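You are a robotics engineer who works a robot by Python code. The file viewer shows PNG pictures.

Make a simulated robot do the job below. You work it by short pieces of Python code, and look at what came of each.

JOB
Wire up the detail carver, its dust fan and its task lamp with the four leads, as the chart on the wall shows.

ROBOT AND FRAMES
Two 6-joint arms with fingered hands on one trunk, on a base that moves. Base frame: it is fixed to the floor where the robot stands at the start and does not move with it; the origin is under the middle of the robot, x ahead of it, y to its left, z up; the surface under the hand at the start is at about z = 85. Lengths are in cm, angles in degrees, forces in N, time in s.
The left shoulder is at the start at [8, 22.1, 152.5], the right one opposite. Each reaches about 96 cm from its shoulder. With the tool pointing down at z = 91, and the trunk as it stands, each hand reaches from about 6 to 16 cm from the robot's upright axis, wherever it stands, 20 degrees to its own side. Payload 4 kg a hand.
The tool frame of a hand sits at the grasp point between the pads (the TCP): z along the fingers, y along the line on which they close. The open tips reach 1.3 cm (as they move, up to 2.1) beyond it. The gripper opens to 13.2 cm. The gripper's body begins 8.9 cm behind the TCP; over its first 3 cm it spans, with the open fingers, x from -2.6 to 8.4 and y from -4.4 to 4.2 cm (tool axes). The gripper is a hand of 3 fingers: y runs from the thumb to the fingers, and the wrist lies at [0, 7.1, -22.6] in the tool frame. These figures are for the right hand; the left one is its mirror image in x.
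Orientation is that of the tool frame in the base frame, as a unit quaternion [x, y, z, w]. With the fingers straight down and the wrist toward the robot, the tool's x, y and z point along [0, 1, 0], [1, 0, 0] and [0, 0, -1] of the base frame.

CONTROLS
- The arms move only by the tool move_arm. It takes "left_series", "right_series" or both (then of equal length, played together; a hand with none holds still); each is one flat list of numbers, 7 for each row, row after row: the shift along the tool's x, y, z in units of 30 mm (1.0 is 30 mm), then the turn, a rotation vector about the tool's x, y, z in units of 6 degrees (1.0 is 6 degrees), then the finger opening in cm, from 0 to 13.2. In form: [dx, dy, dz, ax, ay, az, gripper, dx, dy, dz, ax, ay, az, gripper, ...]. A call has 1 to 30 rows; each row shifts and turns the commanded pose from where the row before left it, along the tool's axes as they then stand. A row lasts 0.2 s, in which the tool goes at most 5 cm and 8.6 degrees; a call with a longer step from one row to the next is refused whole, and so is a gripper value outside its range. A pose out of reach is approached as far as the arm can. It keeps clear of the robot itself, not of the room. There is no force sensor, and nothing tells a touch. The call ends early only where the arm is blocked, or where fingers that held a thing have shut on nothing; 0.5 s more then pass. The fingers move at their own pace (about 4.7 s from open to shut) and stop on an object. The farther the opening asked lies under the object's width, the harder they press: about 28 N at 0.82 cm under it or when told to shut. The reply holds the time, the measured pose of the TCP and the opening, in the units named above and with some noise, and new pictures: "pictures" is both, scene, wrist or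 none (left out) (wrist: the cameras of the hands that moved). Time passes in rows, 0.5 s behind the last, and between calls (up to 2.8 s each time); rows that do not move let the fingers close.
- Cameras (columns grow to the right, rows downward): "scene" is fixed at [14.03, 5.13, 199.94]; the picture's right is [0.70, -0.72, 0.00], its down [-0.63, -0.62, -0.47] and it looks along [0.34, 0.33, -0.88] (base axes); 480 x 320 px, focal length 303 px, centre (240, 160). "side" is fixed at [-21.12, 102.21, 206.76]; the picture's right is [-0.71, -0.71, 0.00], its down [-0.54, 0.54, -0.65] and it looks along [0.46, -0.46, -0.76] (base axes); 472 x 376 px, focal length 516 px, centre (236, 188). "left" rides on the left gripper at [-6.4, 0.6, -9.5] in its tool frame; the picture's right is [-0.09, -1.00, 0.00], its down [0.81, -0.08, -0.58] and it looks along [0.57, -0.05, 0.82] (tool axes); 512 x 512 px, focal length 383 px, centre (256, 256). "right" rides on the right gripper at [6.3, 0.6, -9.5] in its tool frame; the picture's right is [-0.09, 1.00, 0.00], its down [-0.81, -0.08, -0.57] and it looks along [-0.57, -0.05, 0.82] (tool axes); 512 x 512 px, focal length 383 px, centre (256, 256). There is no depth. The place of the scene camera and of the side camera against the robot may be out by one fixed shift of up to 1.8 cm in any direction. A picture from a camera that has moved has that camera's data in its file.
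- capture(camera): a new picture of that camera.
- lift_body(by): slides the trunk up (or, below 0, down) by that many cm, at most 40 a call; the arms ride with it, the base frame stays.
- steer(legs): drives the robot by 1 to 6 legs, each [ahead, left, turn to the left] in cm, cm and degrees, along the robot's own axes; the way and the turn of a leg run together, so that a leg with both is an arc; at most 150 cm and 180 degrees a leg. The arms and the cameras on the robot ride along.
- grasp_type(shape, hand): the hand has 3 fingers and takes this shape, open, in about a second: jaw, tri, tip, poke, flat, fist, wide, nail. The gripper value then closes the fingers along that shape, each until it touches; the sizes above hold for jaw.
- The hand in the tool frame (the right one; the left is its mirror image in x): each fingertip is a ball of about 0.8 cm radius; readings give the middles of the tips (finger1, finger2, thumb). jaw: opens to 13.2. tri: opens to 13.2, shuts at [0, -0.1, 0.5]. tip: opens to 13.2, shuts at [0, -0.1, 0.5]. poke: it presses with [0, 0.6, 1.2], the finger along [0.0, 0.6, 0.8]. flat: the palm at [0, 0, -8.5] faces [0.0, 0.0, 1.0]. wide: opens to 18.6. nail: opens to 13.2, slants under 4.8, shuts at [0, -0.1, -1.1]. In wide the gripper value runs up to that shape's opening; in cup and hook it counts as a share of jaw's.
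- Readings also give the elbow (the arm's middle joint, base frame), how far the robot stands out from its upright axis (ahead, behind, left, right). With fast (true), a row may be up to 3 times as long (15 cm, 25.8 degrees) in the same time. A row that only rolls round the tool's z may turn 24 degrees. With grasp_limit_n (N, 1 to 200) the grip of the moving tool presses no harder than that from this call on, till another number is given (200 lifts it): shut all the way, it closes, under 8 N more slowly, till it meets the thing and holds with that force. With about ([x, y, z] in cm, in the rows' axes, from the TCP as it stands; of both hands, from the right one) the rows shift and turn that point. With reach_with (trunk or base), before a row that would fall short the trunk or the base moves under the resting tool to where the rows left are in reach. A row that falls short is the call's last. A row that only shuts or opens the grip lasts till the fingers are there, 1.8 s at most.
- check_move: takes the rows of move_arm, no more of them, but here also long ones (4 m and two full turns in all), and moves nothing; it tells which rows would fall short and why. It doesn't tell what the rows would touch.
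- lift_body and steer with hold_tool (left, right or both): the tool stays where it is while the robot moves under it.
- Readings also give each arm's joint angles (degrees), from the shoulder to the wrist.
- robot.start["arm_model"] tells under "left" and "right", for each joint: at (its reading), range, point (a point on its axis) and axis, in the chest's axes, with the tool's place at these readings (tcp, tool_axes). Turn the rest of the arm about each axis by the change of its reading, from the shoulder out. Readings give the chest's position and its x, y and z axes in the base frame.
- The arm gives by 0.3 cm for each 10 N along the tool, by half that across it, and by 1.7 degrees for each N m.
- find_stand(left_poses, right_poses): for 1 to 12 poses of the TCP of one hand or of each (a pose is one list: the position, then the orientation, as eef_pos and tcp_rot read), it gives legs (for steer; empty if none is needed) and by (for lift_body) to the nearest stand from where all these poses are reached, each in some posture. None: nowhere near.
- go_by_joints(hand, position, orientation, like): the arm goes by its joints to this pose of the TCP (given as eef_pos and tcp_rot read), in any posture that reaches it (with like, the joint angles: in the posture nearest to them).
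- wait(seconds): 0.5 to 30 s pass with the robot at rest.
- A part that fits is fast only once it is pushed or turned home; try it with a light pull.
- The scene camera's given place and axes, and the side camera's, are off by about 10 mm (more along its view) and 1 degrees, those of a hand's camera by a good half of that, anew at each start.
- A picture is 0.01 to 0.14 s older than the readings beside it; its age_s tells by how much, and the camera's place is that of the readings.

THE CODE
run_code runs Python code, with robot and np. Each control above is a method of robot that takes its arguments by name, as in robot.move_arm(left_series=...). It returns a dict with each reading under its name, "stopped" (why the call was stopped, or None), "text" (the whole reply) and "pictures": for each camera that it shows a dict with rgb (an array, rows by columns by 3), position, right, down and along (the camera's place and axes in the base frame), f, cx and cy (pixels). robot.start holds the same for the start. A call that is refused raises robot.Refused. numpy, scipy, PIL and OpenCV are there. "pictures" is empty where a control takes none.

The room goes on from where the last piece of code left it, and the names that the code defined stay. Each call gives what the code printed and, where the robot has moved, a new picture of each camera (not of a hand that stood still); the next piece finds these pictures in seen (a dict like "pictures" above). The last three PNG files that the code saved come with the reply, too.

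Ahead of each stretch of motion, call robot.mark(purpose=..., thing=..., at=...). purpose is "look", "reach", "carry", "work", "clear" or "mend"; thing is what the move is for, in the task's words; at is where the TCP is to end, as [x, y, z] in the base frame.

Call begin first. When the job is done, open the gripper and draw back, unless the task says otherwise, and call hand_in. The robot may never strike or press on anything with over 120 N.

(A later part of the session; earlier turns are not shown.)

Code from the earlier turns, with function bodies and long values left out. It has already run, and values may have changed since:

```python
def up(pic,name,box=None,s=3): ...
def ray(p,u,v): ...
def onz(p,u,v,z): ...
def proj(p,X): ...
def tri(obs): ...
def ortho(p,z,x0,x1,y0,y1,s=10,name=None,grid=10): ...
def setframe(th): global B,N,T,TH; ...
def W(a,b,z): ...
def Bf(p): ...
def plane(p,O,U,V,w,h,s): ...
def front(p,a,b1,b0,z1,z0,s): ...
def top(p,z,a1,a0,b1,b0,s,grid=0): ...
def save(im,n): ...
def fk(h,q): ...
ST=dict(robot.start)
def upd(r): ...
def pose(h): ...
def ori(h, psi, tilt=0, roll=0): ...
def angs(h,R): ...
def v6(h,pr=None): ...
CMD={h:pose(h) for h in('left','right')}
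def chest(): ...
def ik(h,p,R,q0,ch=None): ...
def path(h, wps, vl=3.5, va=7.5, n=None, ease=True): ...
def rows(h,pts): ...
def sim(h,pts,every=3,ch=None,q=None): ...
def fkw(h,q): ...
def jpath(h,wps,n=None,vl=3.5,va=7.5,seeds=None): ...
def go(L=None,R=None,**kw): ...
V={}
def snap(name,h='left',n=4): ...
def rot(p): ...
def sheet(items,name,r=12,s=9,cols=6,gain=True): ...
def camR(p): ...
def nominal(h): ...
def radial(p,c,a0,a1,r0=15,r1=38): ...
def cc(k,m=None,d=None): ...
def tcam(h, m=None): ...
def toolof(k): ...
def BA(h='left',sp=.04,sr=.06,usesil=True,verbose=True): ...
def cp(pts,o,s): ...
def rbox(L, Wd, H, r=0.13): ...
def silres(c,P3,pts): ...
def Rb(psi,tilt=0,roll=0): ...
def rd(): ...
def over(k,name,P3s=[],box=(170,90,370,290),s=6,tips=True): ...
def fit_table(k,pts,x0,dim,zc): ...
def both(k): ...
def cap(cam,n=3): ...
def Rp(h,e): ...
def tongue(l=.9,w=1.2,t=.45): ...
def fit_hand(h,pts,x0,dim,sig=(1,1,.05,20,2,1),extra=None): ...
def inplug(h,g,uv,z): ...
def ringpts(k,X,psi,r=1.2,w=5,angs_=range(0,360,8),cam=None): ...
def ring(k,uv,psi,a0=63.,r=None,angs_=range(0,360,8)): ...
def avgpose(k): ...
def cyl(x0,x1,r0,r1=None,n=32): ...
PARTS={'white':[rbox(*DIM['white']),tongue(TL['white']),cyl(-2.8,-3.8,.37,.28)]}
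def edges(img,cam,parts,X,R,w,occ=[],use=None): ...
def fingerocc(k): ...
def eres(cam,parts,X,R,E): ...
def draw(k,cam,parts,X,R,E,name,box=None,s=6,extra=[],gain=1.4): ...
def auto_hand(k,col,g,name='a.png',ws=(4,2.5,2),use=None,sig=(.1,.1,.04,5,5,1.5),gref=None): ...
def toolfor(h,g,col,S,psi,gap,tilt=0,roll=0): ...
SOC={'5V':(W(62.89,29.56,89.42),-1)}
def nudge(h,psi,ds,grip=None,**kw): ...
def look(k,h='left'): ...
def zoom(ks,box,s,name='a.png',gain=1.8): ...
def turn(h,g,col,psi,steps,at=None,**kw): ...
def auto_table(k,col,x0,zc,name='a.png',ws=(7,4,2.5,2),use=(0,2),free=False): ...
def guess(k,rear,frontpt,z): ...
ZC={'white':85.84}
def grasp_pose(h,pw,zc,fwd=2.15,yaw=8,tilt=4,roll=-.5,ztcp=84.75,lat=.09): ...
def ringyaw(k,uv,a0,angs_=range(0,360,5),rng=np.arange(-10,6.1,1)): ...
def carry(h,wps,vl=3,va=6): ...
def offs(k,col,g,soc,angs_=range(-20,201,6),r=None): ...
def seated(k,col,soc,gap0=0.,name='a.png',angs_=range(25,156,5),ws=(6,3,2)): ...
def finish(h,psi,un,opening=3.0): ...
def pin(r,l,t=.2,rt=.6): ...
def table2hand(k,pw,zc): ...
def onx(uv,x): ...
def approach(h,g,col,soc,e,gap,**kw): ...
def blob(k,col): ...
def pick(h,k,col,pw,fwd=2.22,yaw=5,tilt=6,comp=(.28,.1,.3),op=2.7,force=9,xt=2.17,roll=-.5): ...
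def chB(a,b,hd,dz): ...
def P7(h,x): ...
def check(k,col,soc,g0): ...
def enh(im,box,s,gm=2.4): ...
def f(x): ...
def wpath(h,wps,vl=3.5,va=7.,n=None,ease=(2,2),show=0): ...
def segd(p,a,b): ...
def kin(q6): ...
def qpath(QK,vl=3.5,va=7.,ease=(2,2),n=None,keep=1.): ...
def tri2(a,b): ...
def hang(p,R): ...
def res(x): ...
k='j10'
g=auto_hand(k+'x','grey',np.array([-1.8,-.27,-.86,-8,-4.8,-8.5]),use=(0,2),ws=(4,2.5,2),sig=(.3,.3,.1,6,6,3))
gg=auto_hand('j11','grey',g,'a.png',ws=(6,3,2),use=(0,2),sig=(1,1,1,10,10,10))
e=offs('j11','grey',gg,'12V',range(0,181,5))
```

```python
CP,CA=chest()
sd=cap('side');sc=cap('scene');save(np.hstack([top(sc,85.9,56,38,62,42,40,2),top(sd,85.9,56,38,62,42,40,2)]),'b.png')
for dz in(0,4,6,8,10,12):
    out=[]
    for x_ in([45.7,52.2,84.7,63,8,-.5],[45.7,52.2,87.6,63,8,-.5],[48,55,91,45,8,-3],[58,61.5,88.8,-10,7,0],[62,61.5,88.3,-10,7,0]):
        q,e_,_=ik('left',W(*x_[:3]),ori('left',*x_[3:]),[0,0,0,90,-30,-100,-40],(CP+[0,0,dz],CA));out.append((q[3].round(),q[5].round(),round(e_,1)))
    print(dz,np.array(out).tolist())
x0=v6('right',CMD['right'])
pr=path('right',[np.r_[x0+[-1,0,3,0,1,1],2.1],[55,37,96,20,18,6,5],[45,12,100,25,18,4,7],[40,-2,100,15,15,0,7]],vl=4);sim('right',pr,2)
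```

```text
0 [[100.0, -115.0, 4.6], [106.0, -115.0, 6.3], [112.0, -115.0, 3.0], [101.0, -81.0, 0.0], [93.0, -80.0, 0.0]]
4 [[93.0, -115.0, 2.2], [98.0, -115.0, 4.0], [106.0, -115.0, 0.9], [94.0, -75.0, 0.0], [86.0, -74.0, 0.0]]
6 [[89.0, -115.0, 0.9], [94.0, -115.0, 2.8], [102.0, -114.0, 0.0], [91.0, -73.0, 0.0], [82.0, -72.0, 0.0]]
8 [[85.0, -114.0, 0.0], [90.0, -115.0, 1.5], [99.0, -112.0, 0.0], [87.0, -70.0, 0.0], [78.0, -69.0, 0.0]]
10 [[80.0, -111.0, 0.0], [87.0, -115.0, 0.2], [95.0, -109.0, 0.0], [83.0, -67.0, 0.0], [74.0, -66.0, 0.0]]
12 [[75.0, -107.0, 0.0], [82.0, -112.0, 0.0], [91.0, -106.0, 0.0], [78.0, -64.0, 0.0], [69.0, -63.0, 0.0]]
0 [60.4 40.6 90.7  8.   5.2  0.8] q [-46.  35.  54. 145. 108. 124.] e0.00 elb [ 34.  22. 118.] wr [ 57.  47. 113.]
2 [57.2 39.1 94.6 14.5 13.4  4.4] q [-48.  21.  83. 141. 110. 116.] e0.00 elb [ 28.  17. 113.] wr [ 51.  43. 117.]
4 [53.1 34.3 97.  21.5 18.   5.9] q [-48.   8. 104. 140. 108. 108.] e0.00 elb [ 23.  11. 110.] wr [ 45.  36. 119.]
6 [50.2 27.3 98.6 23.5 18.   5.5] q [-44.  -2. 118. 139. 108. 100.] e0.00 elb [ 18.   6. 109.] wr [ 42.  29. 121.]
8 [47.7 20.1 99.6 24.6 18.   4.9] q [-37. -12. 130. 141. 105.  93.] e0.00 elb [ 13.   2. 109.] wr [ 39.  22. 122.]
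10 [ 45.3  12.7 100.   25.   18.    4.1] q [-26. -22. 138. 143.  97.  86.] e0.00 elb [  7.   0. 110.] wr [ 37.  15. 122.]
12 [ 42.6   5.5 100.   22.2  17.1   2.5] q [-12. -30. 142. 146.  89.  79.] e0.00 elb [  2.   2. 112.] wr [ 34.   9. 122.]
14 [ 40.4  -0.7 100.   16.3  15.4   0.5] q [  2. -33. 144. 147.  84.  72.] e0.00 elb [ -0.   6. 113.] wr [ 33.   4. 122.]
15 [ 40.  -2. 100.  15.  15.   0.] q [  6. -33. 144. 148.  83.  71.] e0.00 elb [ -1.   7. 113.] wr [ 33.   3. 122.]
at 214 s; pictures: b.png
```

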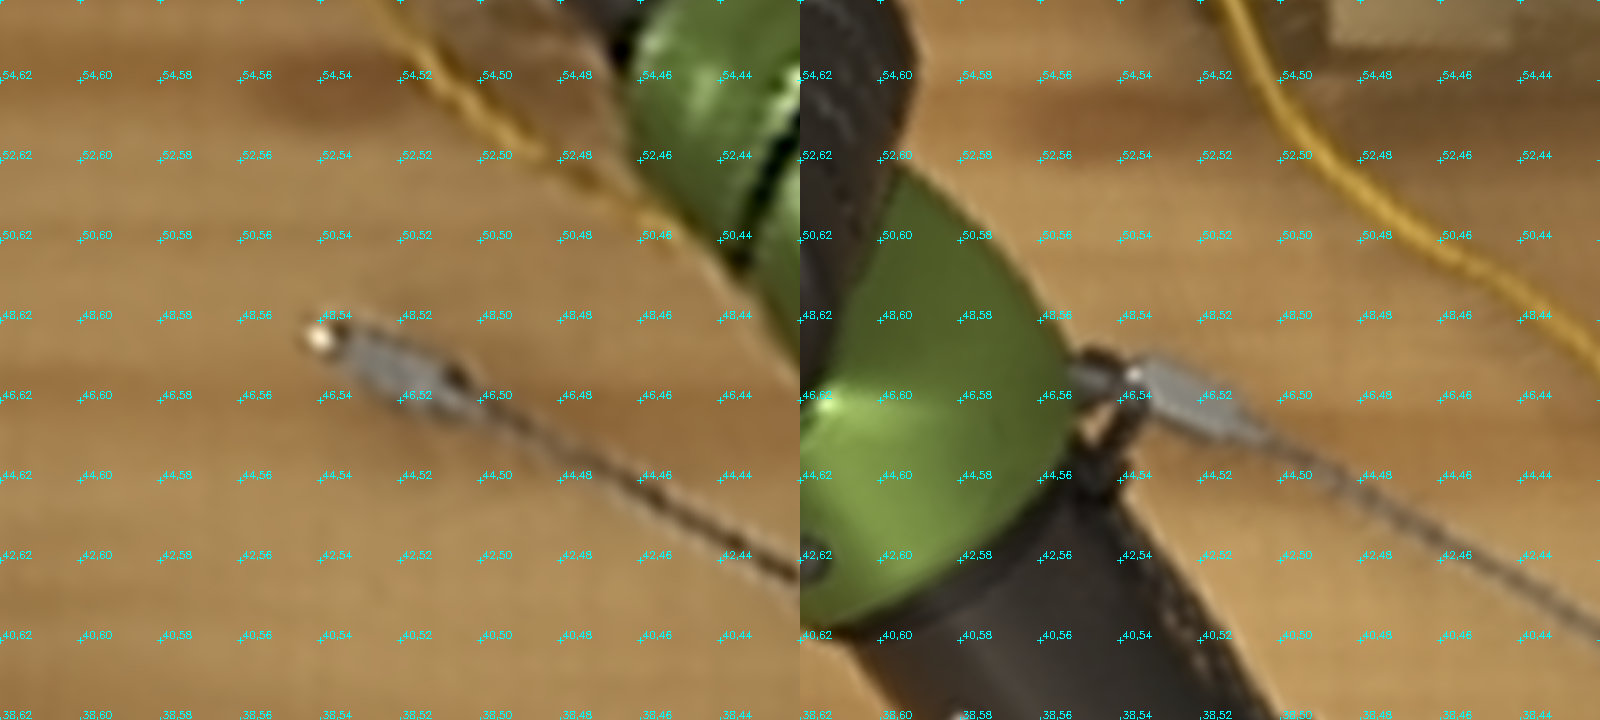

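```python
robot.mark(purpose='clear',thing='grey lead',at=[float(v) for v in CMD['right'][0]+[0,0,11.4]])
r=robot.lift_body(by=11.8,hold_tool='left');upd(r);print(r['stopped'],ST['chest position'],v6('left'),v6('right'))
CMD['left']=pose('left');CMD['right']=pose('right')
pl=path('left',[[45.5,66,97,36,8,-3,2.5],[45.6,54,91,56,8,-2,2.5],[45.5,52,87.6,61,8,-.5,2.5]],vl=3.3);sim('left',pl,3)
pr=path('right',[[55,33,102,14,10,0,6],[41,-2,104,5,12,0,8]],n=len(pl));sim('right',pr,3)
t=robot.check_move(left_series=rows('left',pl)[0],right_series=rows('right',pr)[0])['text'];print(t[:400])
if t.startswith('every row') and not r['stopped']:
    robot.mark(purpose='reach',thing='grey lead, second plug',at=[float(v) for v in W(45.5,52,84.8)])
    go(L=pl,R=pr);look('k1');up(V['k1'],'b.png',s=2)
```

```text
None [-1.42, 28.9, 158.26] [41.97 84.42 98.84 18.    5.84 -0.04] [ 61.08  40.62 100.4    7.88   5.06  -0.15]
0 [42.4 82.9 98.8 19.   6.1 -0.5] q [  46.   -2.  100.  -33.  -75. -113.] e0.00 elb [ 19.  51. 121.] wr [ 42.  76. 121.]
3 [44.6 74.  98.2 26.7  7.5 -2.4] q [ 33.  -8. 104. -37. -86. -95.] e0.00 elb [ 16.  48. 121.] wr [ 45.  67. 121.]
6 [45.5 64.6 96.7 37.8  8.  -3. ] q [  17.  -11.  105.  -38. -100.  -71.] e0.00 elb [ 14.  48. 121.] wr [ 47.  58. 119.]
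9 [45.6 56.  92.7 52.   8.  -2.4] q [   1.  -10.   97.  -30. -112.  -41.] e0.00 elb [ 14.  49. 121.] wr [ 48.  50. 115.]
12 [45.5 52.  87.6 61.   8.  -0.5] q [  -5.   -5.   84.  -22. -112.  -23.] e0.00 elb [ 17.  49. 121.] wr [ 50.  46. 110.]
0 [ 59.7  39.1 100.8   9.6   6.3  -0.1] q [-46.  31.  57. 144. 107. 124.] e0.00 elb [ 32.  21. 128.] wr [ 56.  46. 123.]
3 [ 52.9  29.4 102.4  14.   10.5   0. ] q [-45.   7.  94. 138. 111. 113.] e0.00 elb [ 23.  11. 122.] wr [ 47.  35. 125.]
6 [ 47.3  18.2 103.3  13.2  11.4   0. ] q [-38. -10. 115. 137. 108. 106.] e0.00 elb [ 14.   3. 121.] wr [ 41.  24. 125.]
9 [ 42.9   6.4 103.9   9.7  11.9   0. ] q [-21. -25. 127. 138.  97.  98.] e0.00 elb [  5.   1. 123.] wr [ 37.  13. 126.]
12 [ 41.  -2. 104.   5.  12.   0.] q [  1. -30. 130. 141.  85.  87.] e0.00 elb [  1.   5. 124.] wr [ 36.   5. 126.]
every row is in reach
left fingertips at the last pose, as now bent (base frame): [[25.0, 63.4, 88.7], [25.4, 65.8, 89.1], [20.9, 65.2, 89.0]]
right fingertips at the last pose, as now bent (base frame): [[37.0, 14.1, 104.6], [39.0, 15.2, 105.1], [39.7, 11.2, 105.0]]
left cmd [45.5 52.  87.6 61.   8.  -0.5] meas [45.59 52.15 87.67 60.85  8.31 -0.43] grip 2.59 q [  -5.4   -5.6   84.3  -22.5 -112.3  -22.7] 
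  tips [[-1.19, 2.07, -1.07], [1.32, 2.17, -1.06], [-0.05, -2.08, -1.19]]
right cmd [ 41.  -2. 104.   5.  12.  -0.] meas [ 41.23  -2.3  103.63   5.26  12.08   0.17] grip 7.94 q [  1.8 -30.2 129.8 141.8  83.5  86. ] 
  tips [[1.22, 4.72, 0.42], [-1.2, 4.75, 0.45], [0.1, -4.9, 0.38]]
k1 avg [45.62 52.08 87.71 60.93  8.32 -0.5 ] minus cmd [ 0.12  0.08  0.11 -0.07  0.32 -0.  ]
at 220 s; pictures: scene, right, left, side, b.png
```

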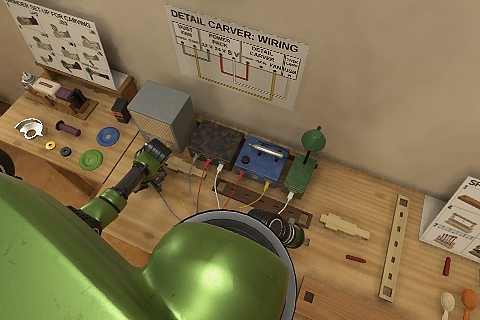

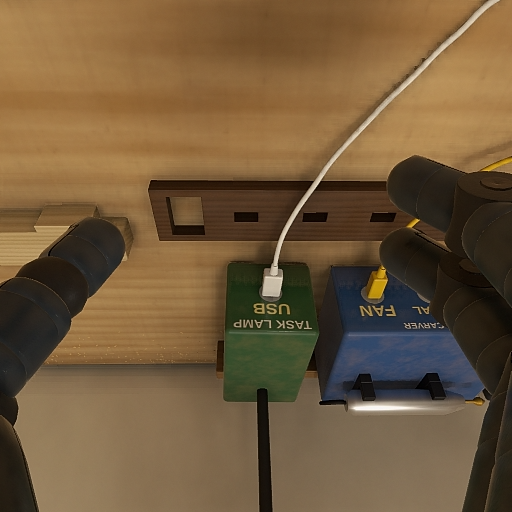

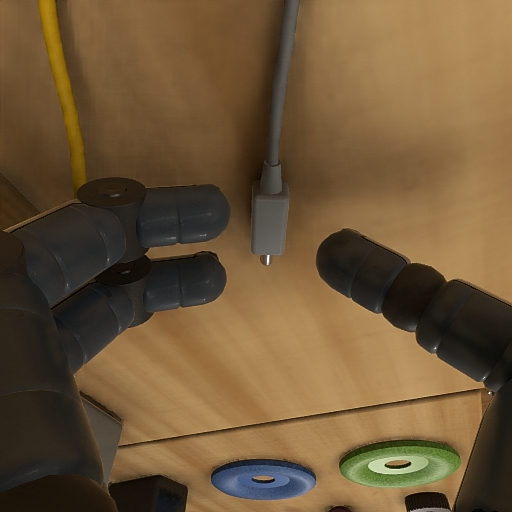

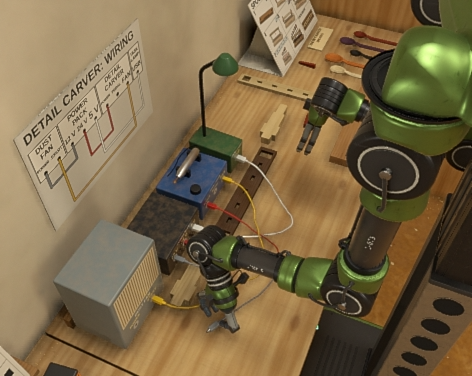

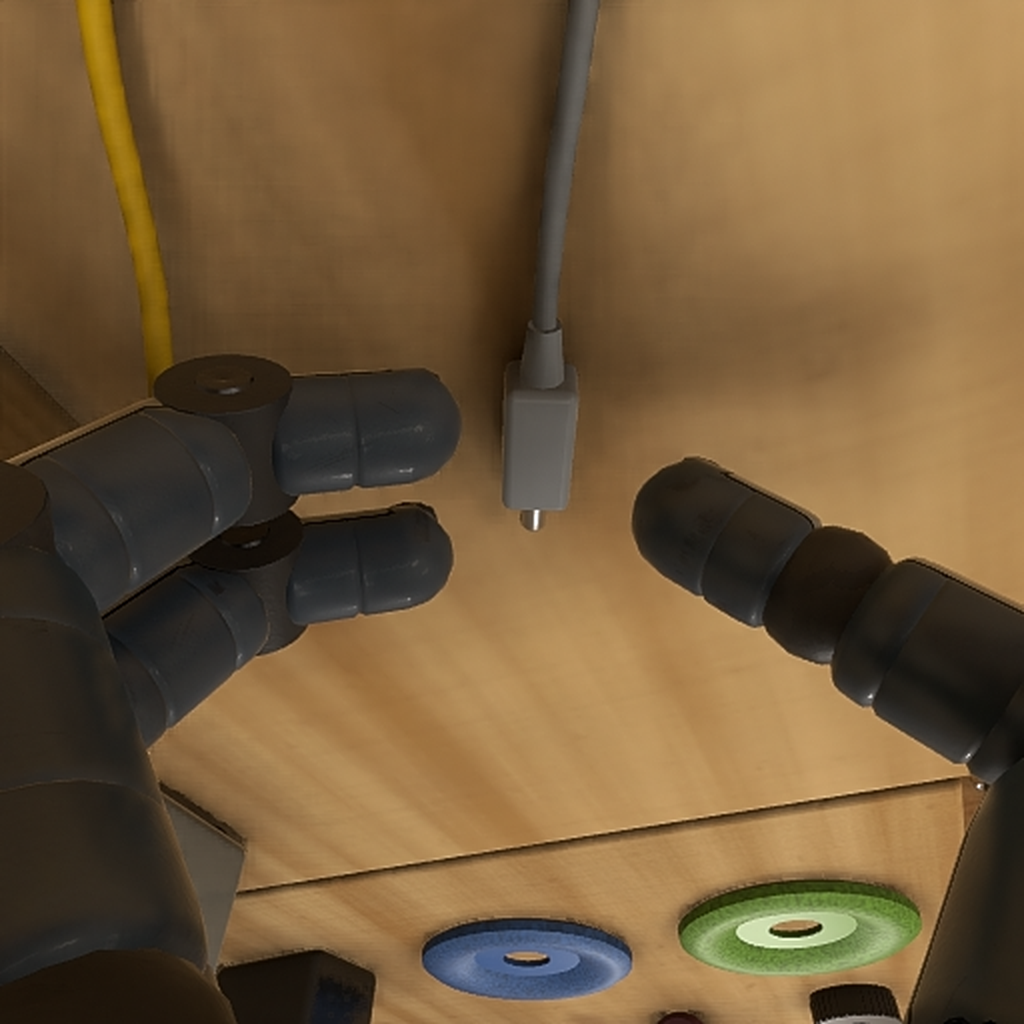

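```python
V['k1']['rgb']=np.clip(V['k1']['rgb']*1.4,0,255).astype(np.uint8)
pw=auto_table('k1','grey',guess('k1',(271,198),(268.5,254.5),86.4),ZC['grey'])
g1=auto_hand('k1','grey',table2hand('k1',pw,ZC['grey']),None,use=(0,2),sig=(1,1,1,10,.3,5));P_,R_=toolof('k1');print(Bf(P_+R_@g1[:3]))
for uv in((47,0),(65,95),(79,180)):X=onz(cc('k1'),*uv,85.7);print(Bf(X),R_.T@(X-P_))
```

```text
table plug [46.57 54.19 64.78 -0.    0.  ] n 144 med 0.29
inhand [ 1.93 -0.2   2.04  3.92 -8.35  1.14] tip [ 2.86 -0.27  2.17] n 147 med 0.21
[46.53 54.09 85.97]
[48.44 44.4  85.7 ] [-5.57  6.18  1.27]
[49.74 46.41 85.7 ] [-3.21  6.34  1.61]
[51.42 48.86 85.7 ] [-0.29  6.61  2.04]
at 220 s; pictures: a.png
```

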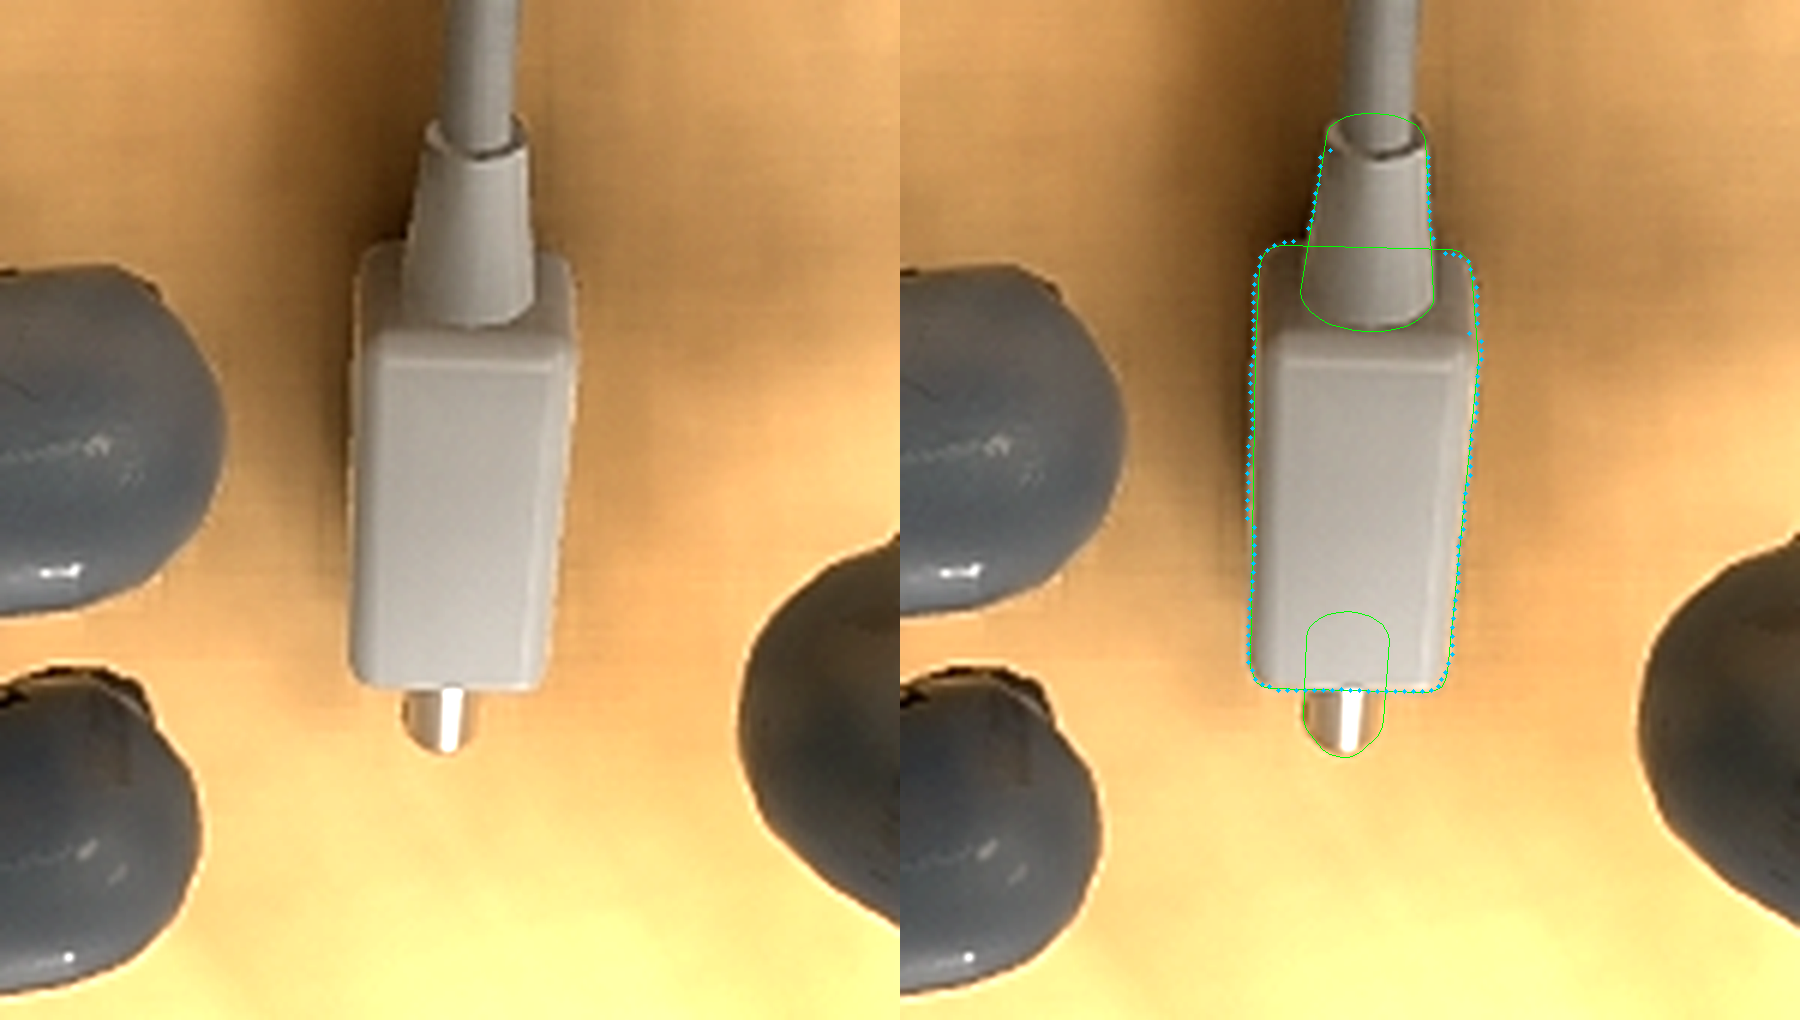

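```python
gd=pick('left','k2','grey',pw,fwd=2.3,yaw=5,tilt=7.8,comp=(.1,.05,.1),op=2.5,xt=2.22,force=9)
```

```text
left cmd [45.65 52.15 84.65 59.78  7.8  -0.5 ] meas [45.62 52.13 84.98 59.82  8.11 -0.78] grip 2.59 q [  -5.2   -4.3   78.1  -22.2 -107.1  -22.1] 
  tips [[-1.19, 2.07, -1.07], [1.32, 2.17, -1.06], [-0.05, -2.08, -1.19]]
k2a avg [45.62 52.12 84.94 59.83  8.08 -0.8 ] minus cmd [-0.03 -0.03  0.29  0.05  0.28 -0.3 ]
table plug [46.59 54.15 64.57 -0.    0.  ] n 155 med 0.4
open [ 2.35 -0.17 -0.59  4.9  -7.99  1.47]
trim [0.17 0.05 0.  ]
left cmd [45.86 52.21 84.65 59.78  7.8  -0.5 ] meas [45.9  52.14 85.   59.82  7.95 -0.79] grip 0.74 q [  -4.9   -3.8   77.6  -22.3 -106.9  -22.3] 
  tips [[-1.14, 1.12, -1.12], [1.16, 1.29, -1.14], [0.07, -1.16, -1.18]]
k2b avg [45.96 52.2  84.98 59.86  7.94 -0.81] minus cmd [ 0.1  -0.    0.33  0.08  0.14 -0.31]
inhand [ 2.15 -0.16 -0.64  5.01 -7.37  3.97] tip [ 3.08 -0.25 -0.52] n 70 med 0.2
at 223 s; pictures: scene, left, side, a.png
```

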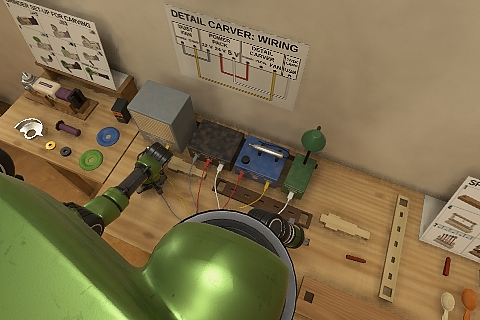

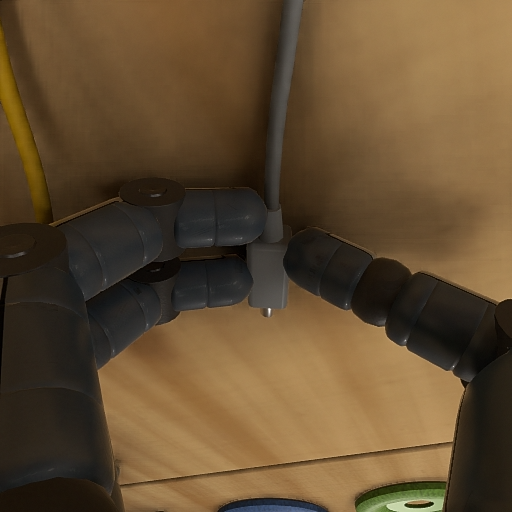

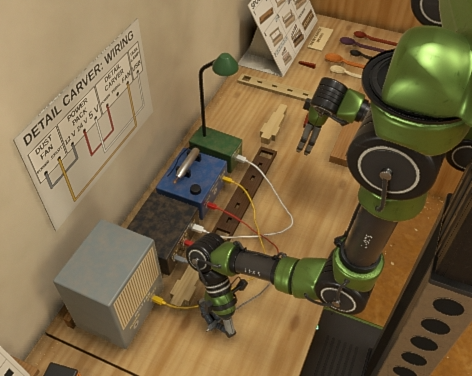

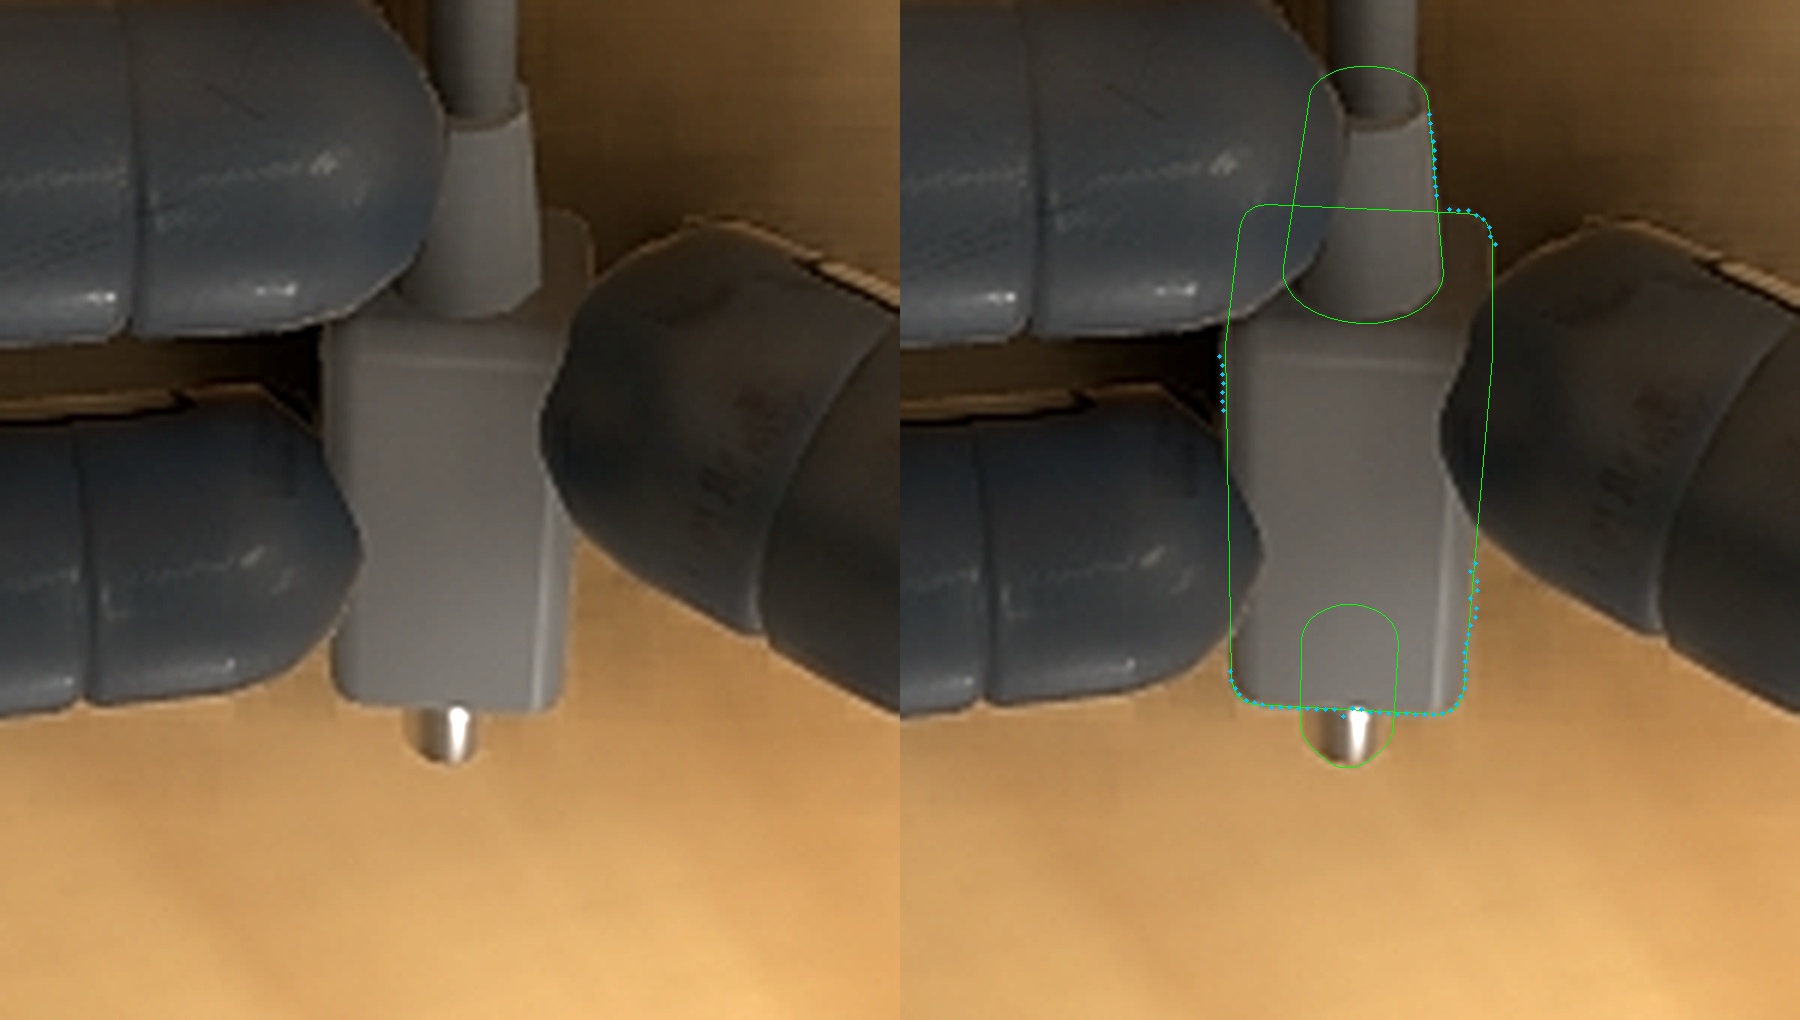

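```python
gp=gd*[1,1,1,1,1,0]+[-.08,-.08,-.14,1.5,1.,0]
SOC['FPOW']=(W(63.25,61.55,89.42),-2.2)
x=toolfor('left',gp,'grey',SOC['FPOW'][0]+[0,0,.3],-2.2,1.9,roll=-3);print(x)
x1=x+[-2.5,-.6,1.5,7,0,0]
pts=carry('left',[[48.5,56,90.5,42,7.5,-2],x1,x],vl=3,va=6);print(len(pts));sim('left',pts,3)
t=robot.check_move(left_series=rows('left',pts)[0])['text'];print(t[:300])
if t.startswith('every row'):
    robot.mark(purpose='carry',thing='grey lead, to the dust fan POWER socket',at=[float(v) for v in W(*x[:3])])
    go(L=pts);look('k3');V['k3']['rgb']=np.clip(V['k3']['rgb']*1.6,0,255).astype(np.uint8)
    g=auto_hand('k3','grey',gd+[-.08,-.05,-.12,1,0,0],ws=(6,3,2),sig=(.2,.2,.1,6,6,3))
    e=offs('k3','grey',g,'FPOW',range(-60,240,5));print(e)
```

```text
[58.42 61.67 88.71 -8.41  6.66 -2.28]
16
0 [45.9 52.2 85.2 59.8  7.8 -0.5] q [  -5.   -3.   77.  -23. -108.  -23.] e0.00 elb [ 18.  49. 121.] wr [ 50.  46. 108.]
3 [46.3 52.9 87.8 56.8  7.8 -0.8] q [  -4.   -5.   83.  -25. -110.  -29.] e0.00 elb [ 18.  49. 121.] wr [ 50.  47. 110.]
6 [48.8 56.3 90.5 39.8  7.5 -2. ] q [   1.   -5.   89.  -34. -103.  -51.] e0.00 elb [ 17.  49. 121.] wr [ 51.  50. 113.]
9 [51.5 58.7 90.5 21.8  7.  -2.2] q [  5.  -4.  88. -38. -90. -69.] e0.00 elb [ 18.  49. 121.] wr [ 51.  52. 113.]
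12 [54.7 60.6 90.3  3.9  6.7 -2.3] q [  9.  -2.  85. -38. -77. -85.] e0.00 elb [ 19.  49. 121.] wr [ 52.  54. 113.]
15 [58.4 61.7 88.7 -8.4  6.7 -2.3] q [ 11.   3.  77. -37. -65. -95.] e0.00 elb [ 22.  50. 121.] wr [ 55.  56. 111.]
every row is in reach
left fingertips at the last pose, as now bent (base frame): [[30.5, 77.5, 90.0], [32.9, 77.8, 90.3], [31.2, 80.0, 90.1]]
left cmd [58.42 61.67 88.71 -8.41  6.66 -2.28] meas [58.47 61.65 88.99 -8.33  6.66 -2.29] grip 0.68 q [ 10.5   2.   79.  -37.1 -66.2 -95.4] 
  tips [[-1.14, 1.12, -1.12], [1.16, 1.29, -1.14], [0.07, -1.16, -1.18]]
k3 avg [58.52 61.68 89.07 -8.36  6.72 -2.25] minus cmd [0.09 0.01 0.36 0.05 0.06 0.03]
inhand [ 2.1  -0.18 -0.72  5.66 -7.11  4.47] tip [ 3.03 -0.27 -0.6 ] n 88 med 0.19
ring [63.23 61.57 89.25] 0.005 59 tip-socket by size [-1.76 -0.09  0.77] by map [-1.69 -0.09  0.72] ang [-0.83 -0.64  1.59] chest [0.001, 0.0006, 1.0]
[-1.73 -0.09  0.75 -0.83 -0.64  1.59]
at 227 s; pictures: scene, left, side, a.png
```

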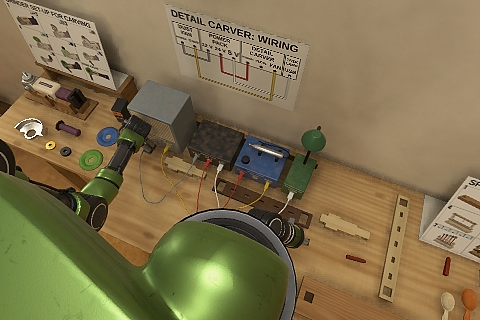

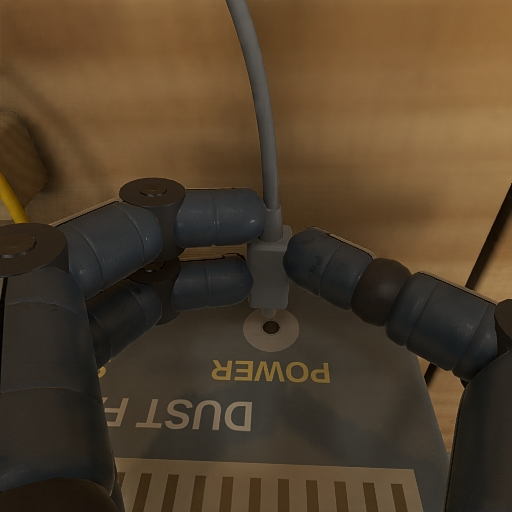

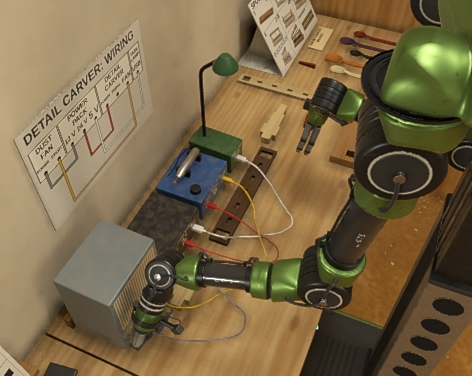

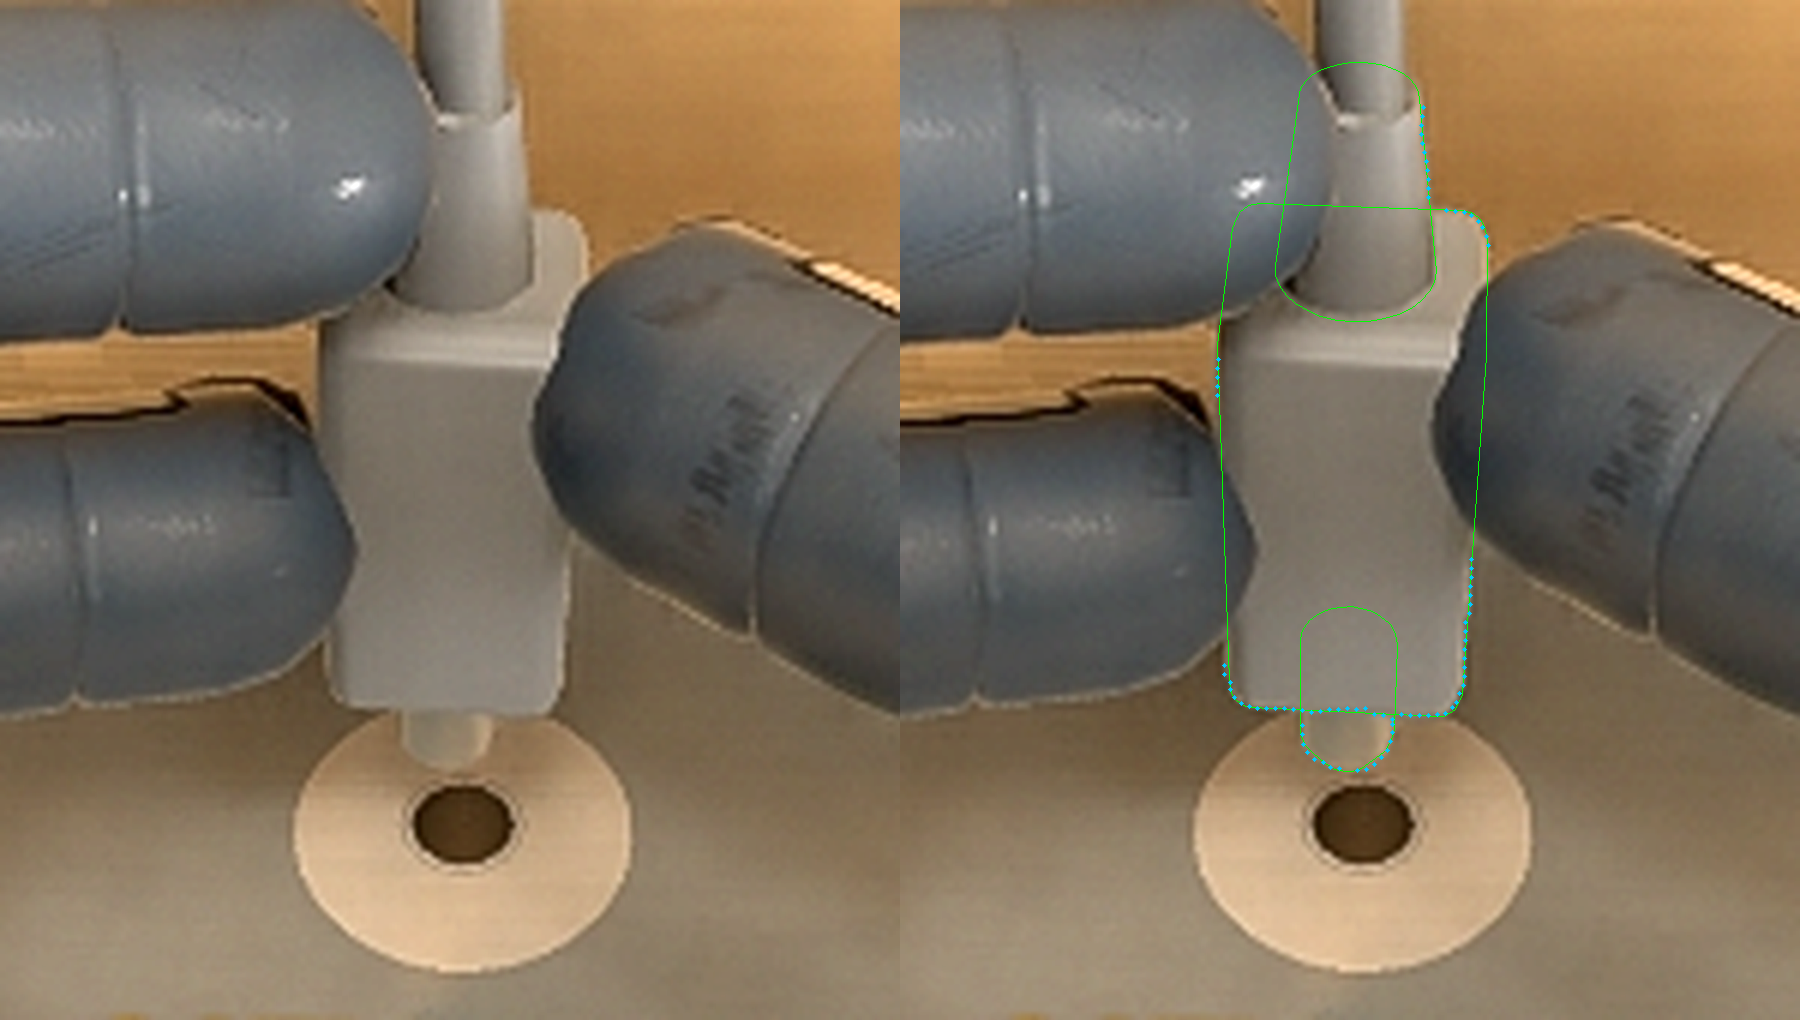

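```python
SOC['FPOW']=(W(63.2,61.57,89.3),-2.2)
e[5]=0;e[2]-=.14;e[4]=-.6;e[3]=0
approach('left',g,'grey','FPOW',e,.25,grasp_limit_n=13);look('k4');V['k4']['rgb']=np.clip(V['k4']['rgb']*1.6,0,255).astype(np.uint8)
g=auto_hand('k4','grey',g,ws=(6,3,2));e=offs('k4','grey',g,'FPOW',range(-30,211,5));print(e)
```

```text
left cmd [59.92 61.71 88.07 -8.42  7.26 -2.21] meas [60.03 61.77 88.24 -8.35  7.07 -1.75] grip 0.67 q [ 10.1   4.5  74.5 -38.1 -64.4 -93.2] 
  tips [[-1.14, 1.12, -1.12], [1.16, 1.29, -1.14], [0.01, -1.13, -1.26]]
k4 avg [60.03 61.8  88.23 -8.3   7.12 -1.77] minus cmd [ 0.11  0.09  0.16  0.11 -0.13  0.44]
inhand [ 2.15 -0.21 -0.76  5.84 -5.67  5.32] tip [ 3.08 -0.31 -0.67] n 88 med 0.33
ring [63.19 61.62 89.23] 0.003 49 tip-socket by size [-0.16  0.07  0.04] by map [-0.14  0.07  0.01] ang [-0.47  1.25  2.85] chest [0.001, 0.0006, 1.0]
[-0.15  0.07  0.03 -0.47  1.25  2.85]
at 229 s; pictures: scene, left, side, a.png
```

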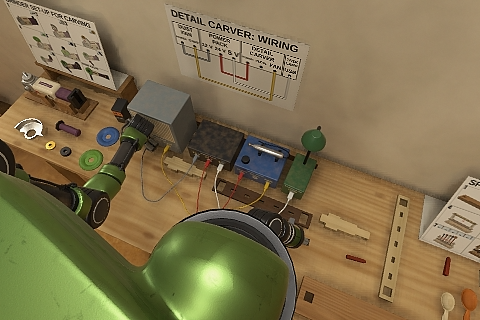

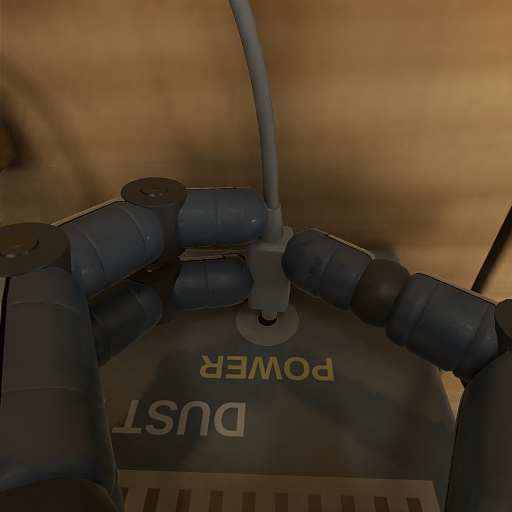

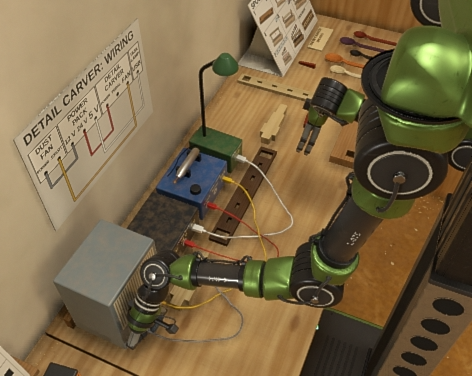

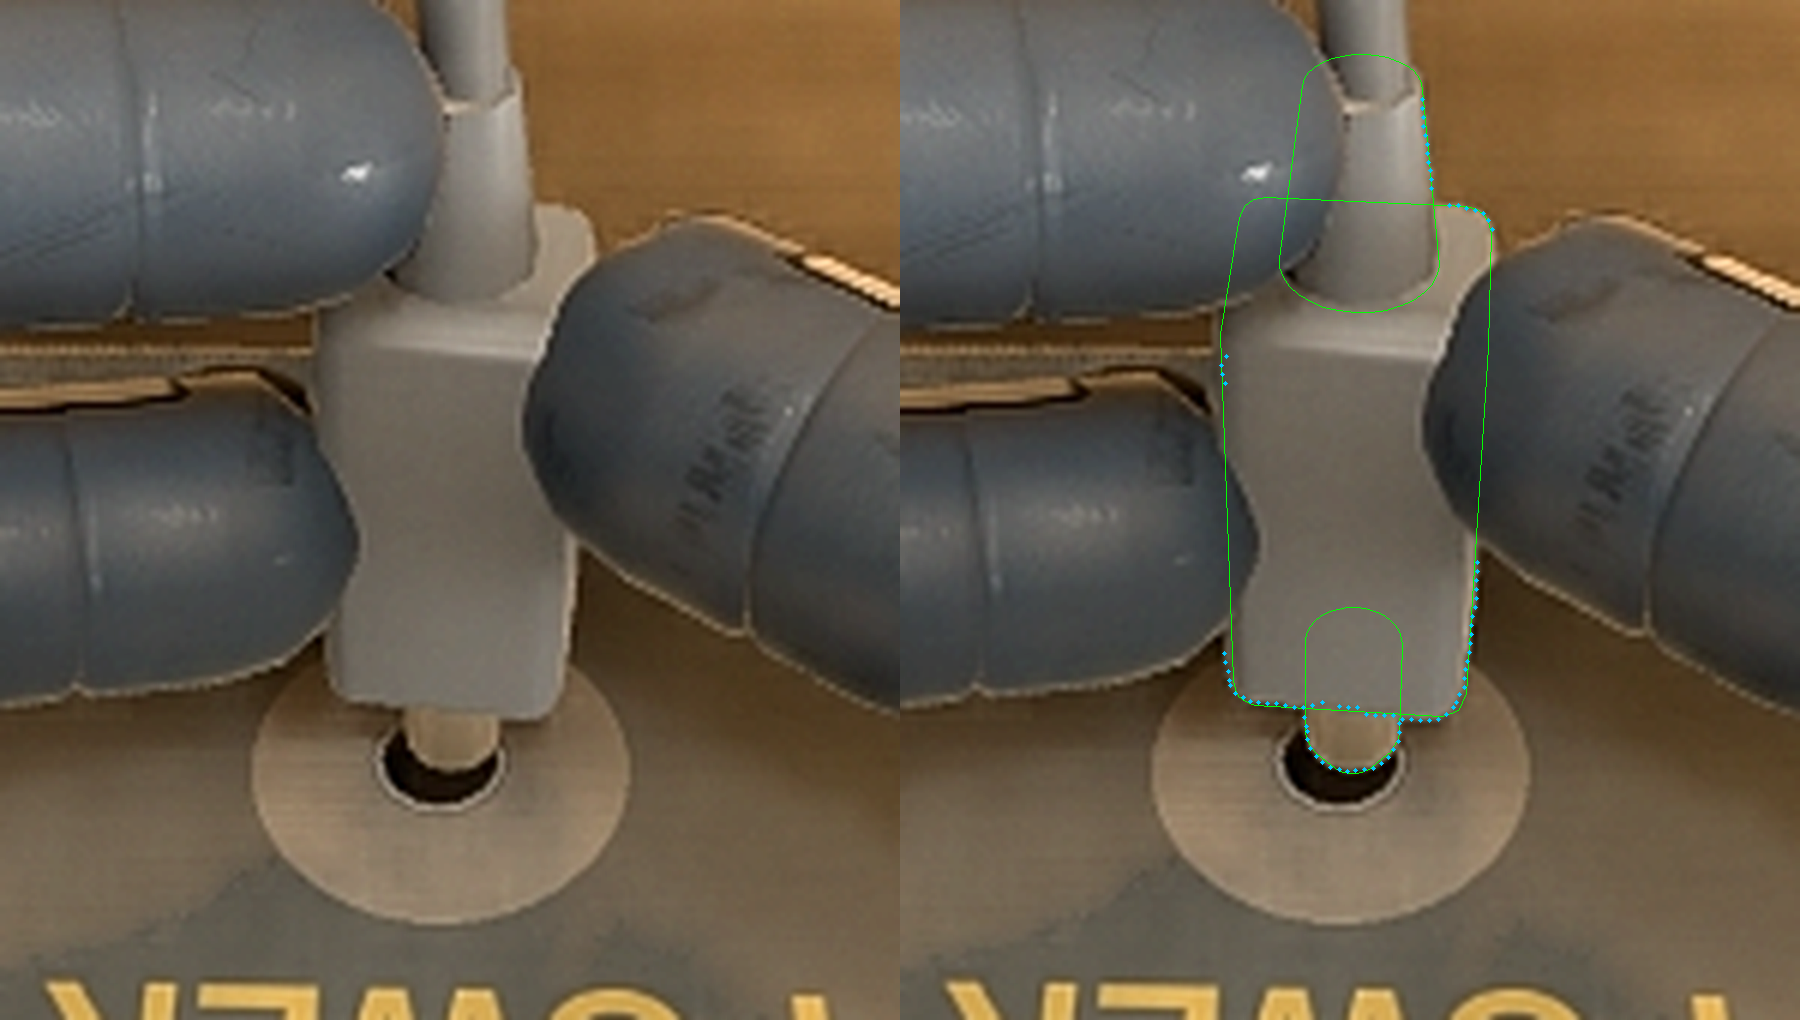

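```python
robot.mark(purpose='work',thing='grey plug into the dust fan POWER socket',at=[float(v) for v in CMD['left'][0]+Rb(-2.2)[:,0]*1.2])
nudge('left',-2.2,[(.03,-.09,.1),(.22,-.1,.12),(.5,-.12,.14),(.85,-.14,.16)]);look('k5');V['k5']['rgb']=np.clip(V['k5']['rgb']*2.,0,255).astype(np.uint8)
g=auto_hand('k5','grey',g,use=(0,2),ws=(6,3,2));e=offs('k5','grey',g,'FPOW',range(0,181,5));print(e,e[0]+e[2])
```

```text
left cmd [60.77 61.54 88.23 -8.42  7.26 -2.21] meas [60.4  61.4  88.38 -8.11  6.93 -1.98] grip 0.67 q [  9.4   5.4  73.6 -38.2 -65.2 -92.7] 
  tips [[-1.14, 1.12, -1.12], [1.23, 1.17, -1.13], [0.01, -1.13, -1.26]]
k5 avg [60.4  61.43 88.36 -8.15  7.02 -1.86] minus cmd [-0.36 -0.1   0.13  0.27 -0.24  0.35]
inhand [ 2.05 -0.3  -0.79  7.38 -4.47  6.15] tip [ 2.98 -0.42 -0.72] n 53 med 0.62
ring [63.15 61.55 89.17] 0.003 37 tip-socket by size [ 0.17 -0.08  0.25] by map [ 0.2  -0.08  0.22] ang [1.27 2.26 3.42] chest [-0.0003, 0.0003, 1.0]
[ 0.18 -0.08  0.24  1.27  2.26  3.42] 0.4207059713948351
at 230 s; pictures: scene, left, side, a.png
```

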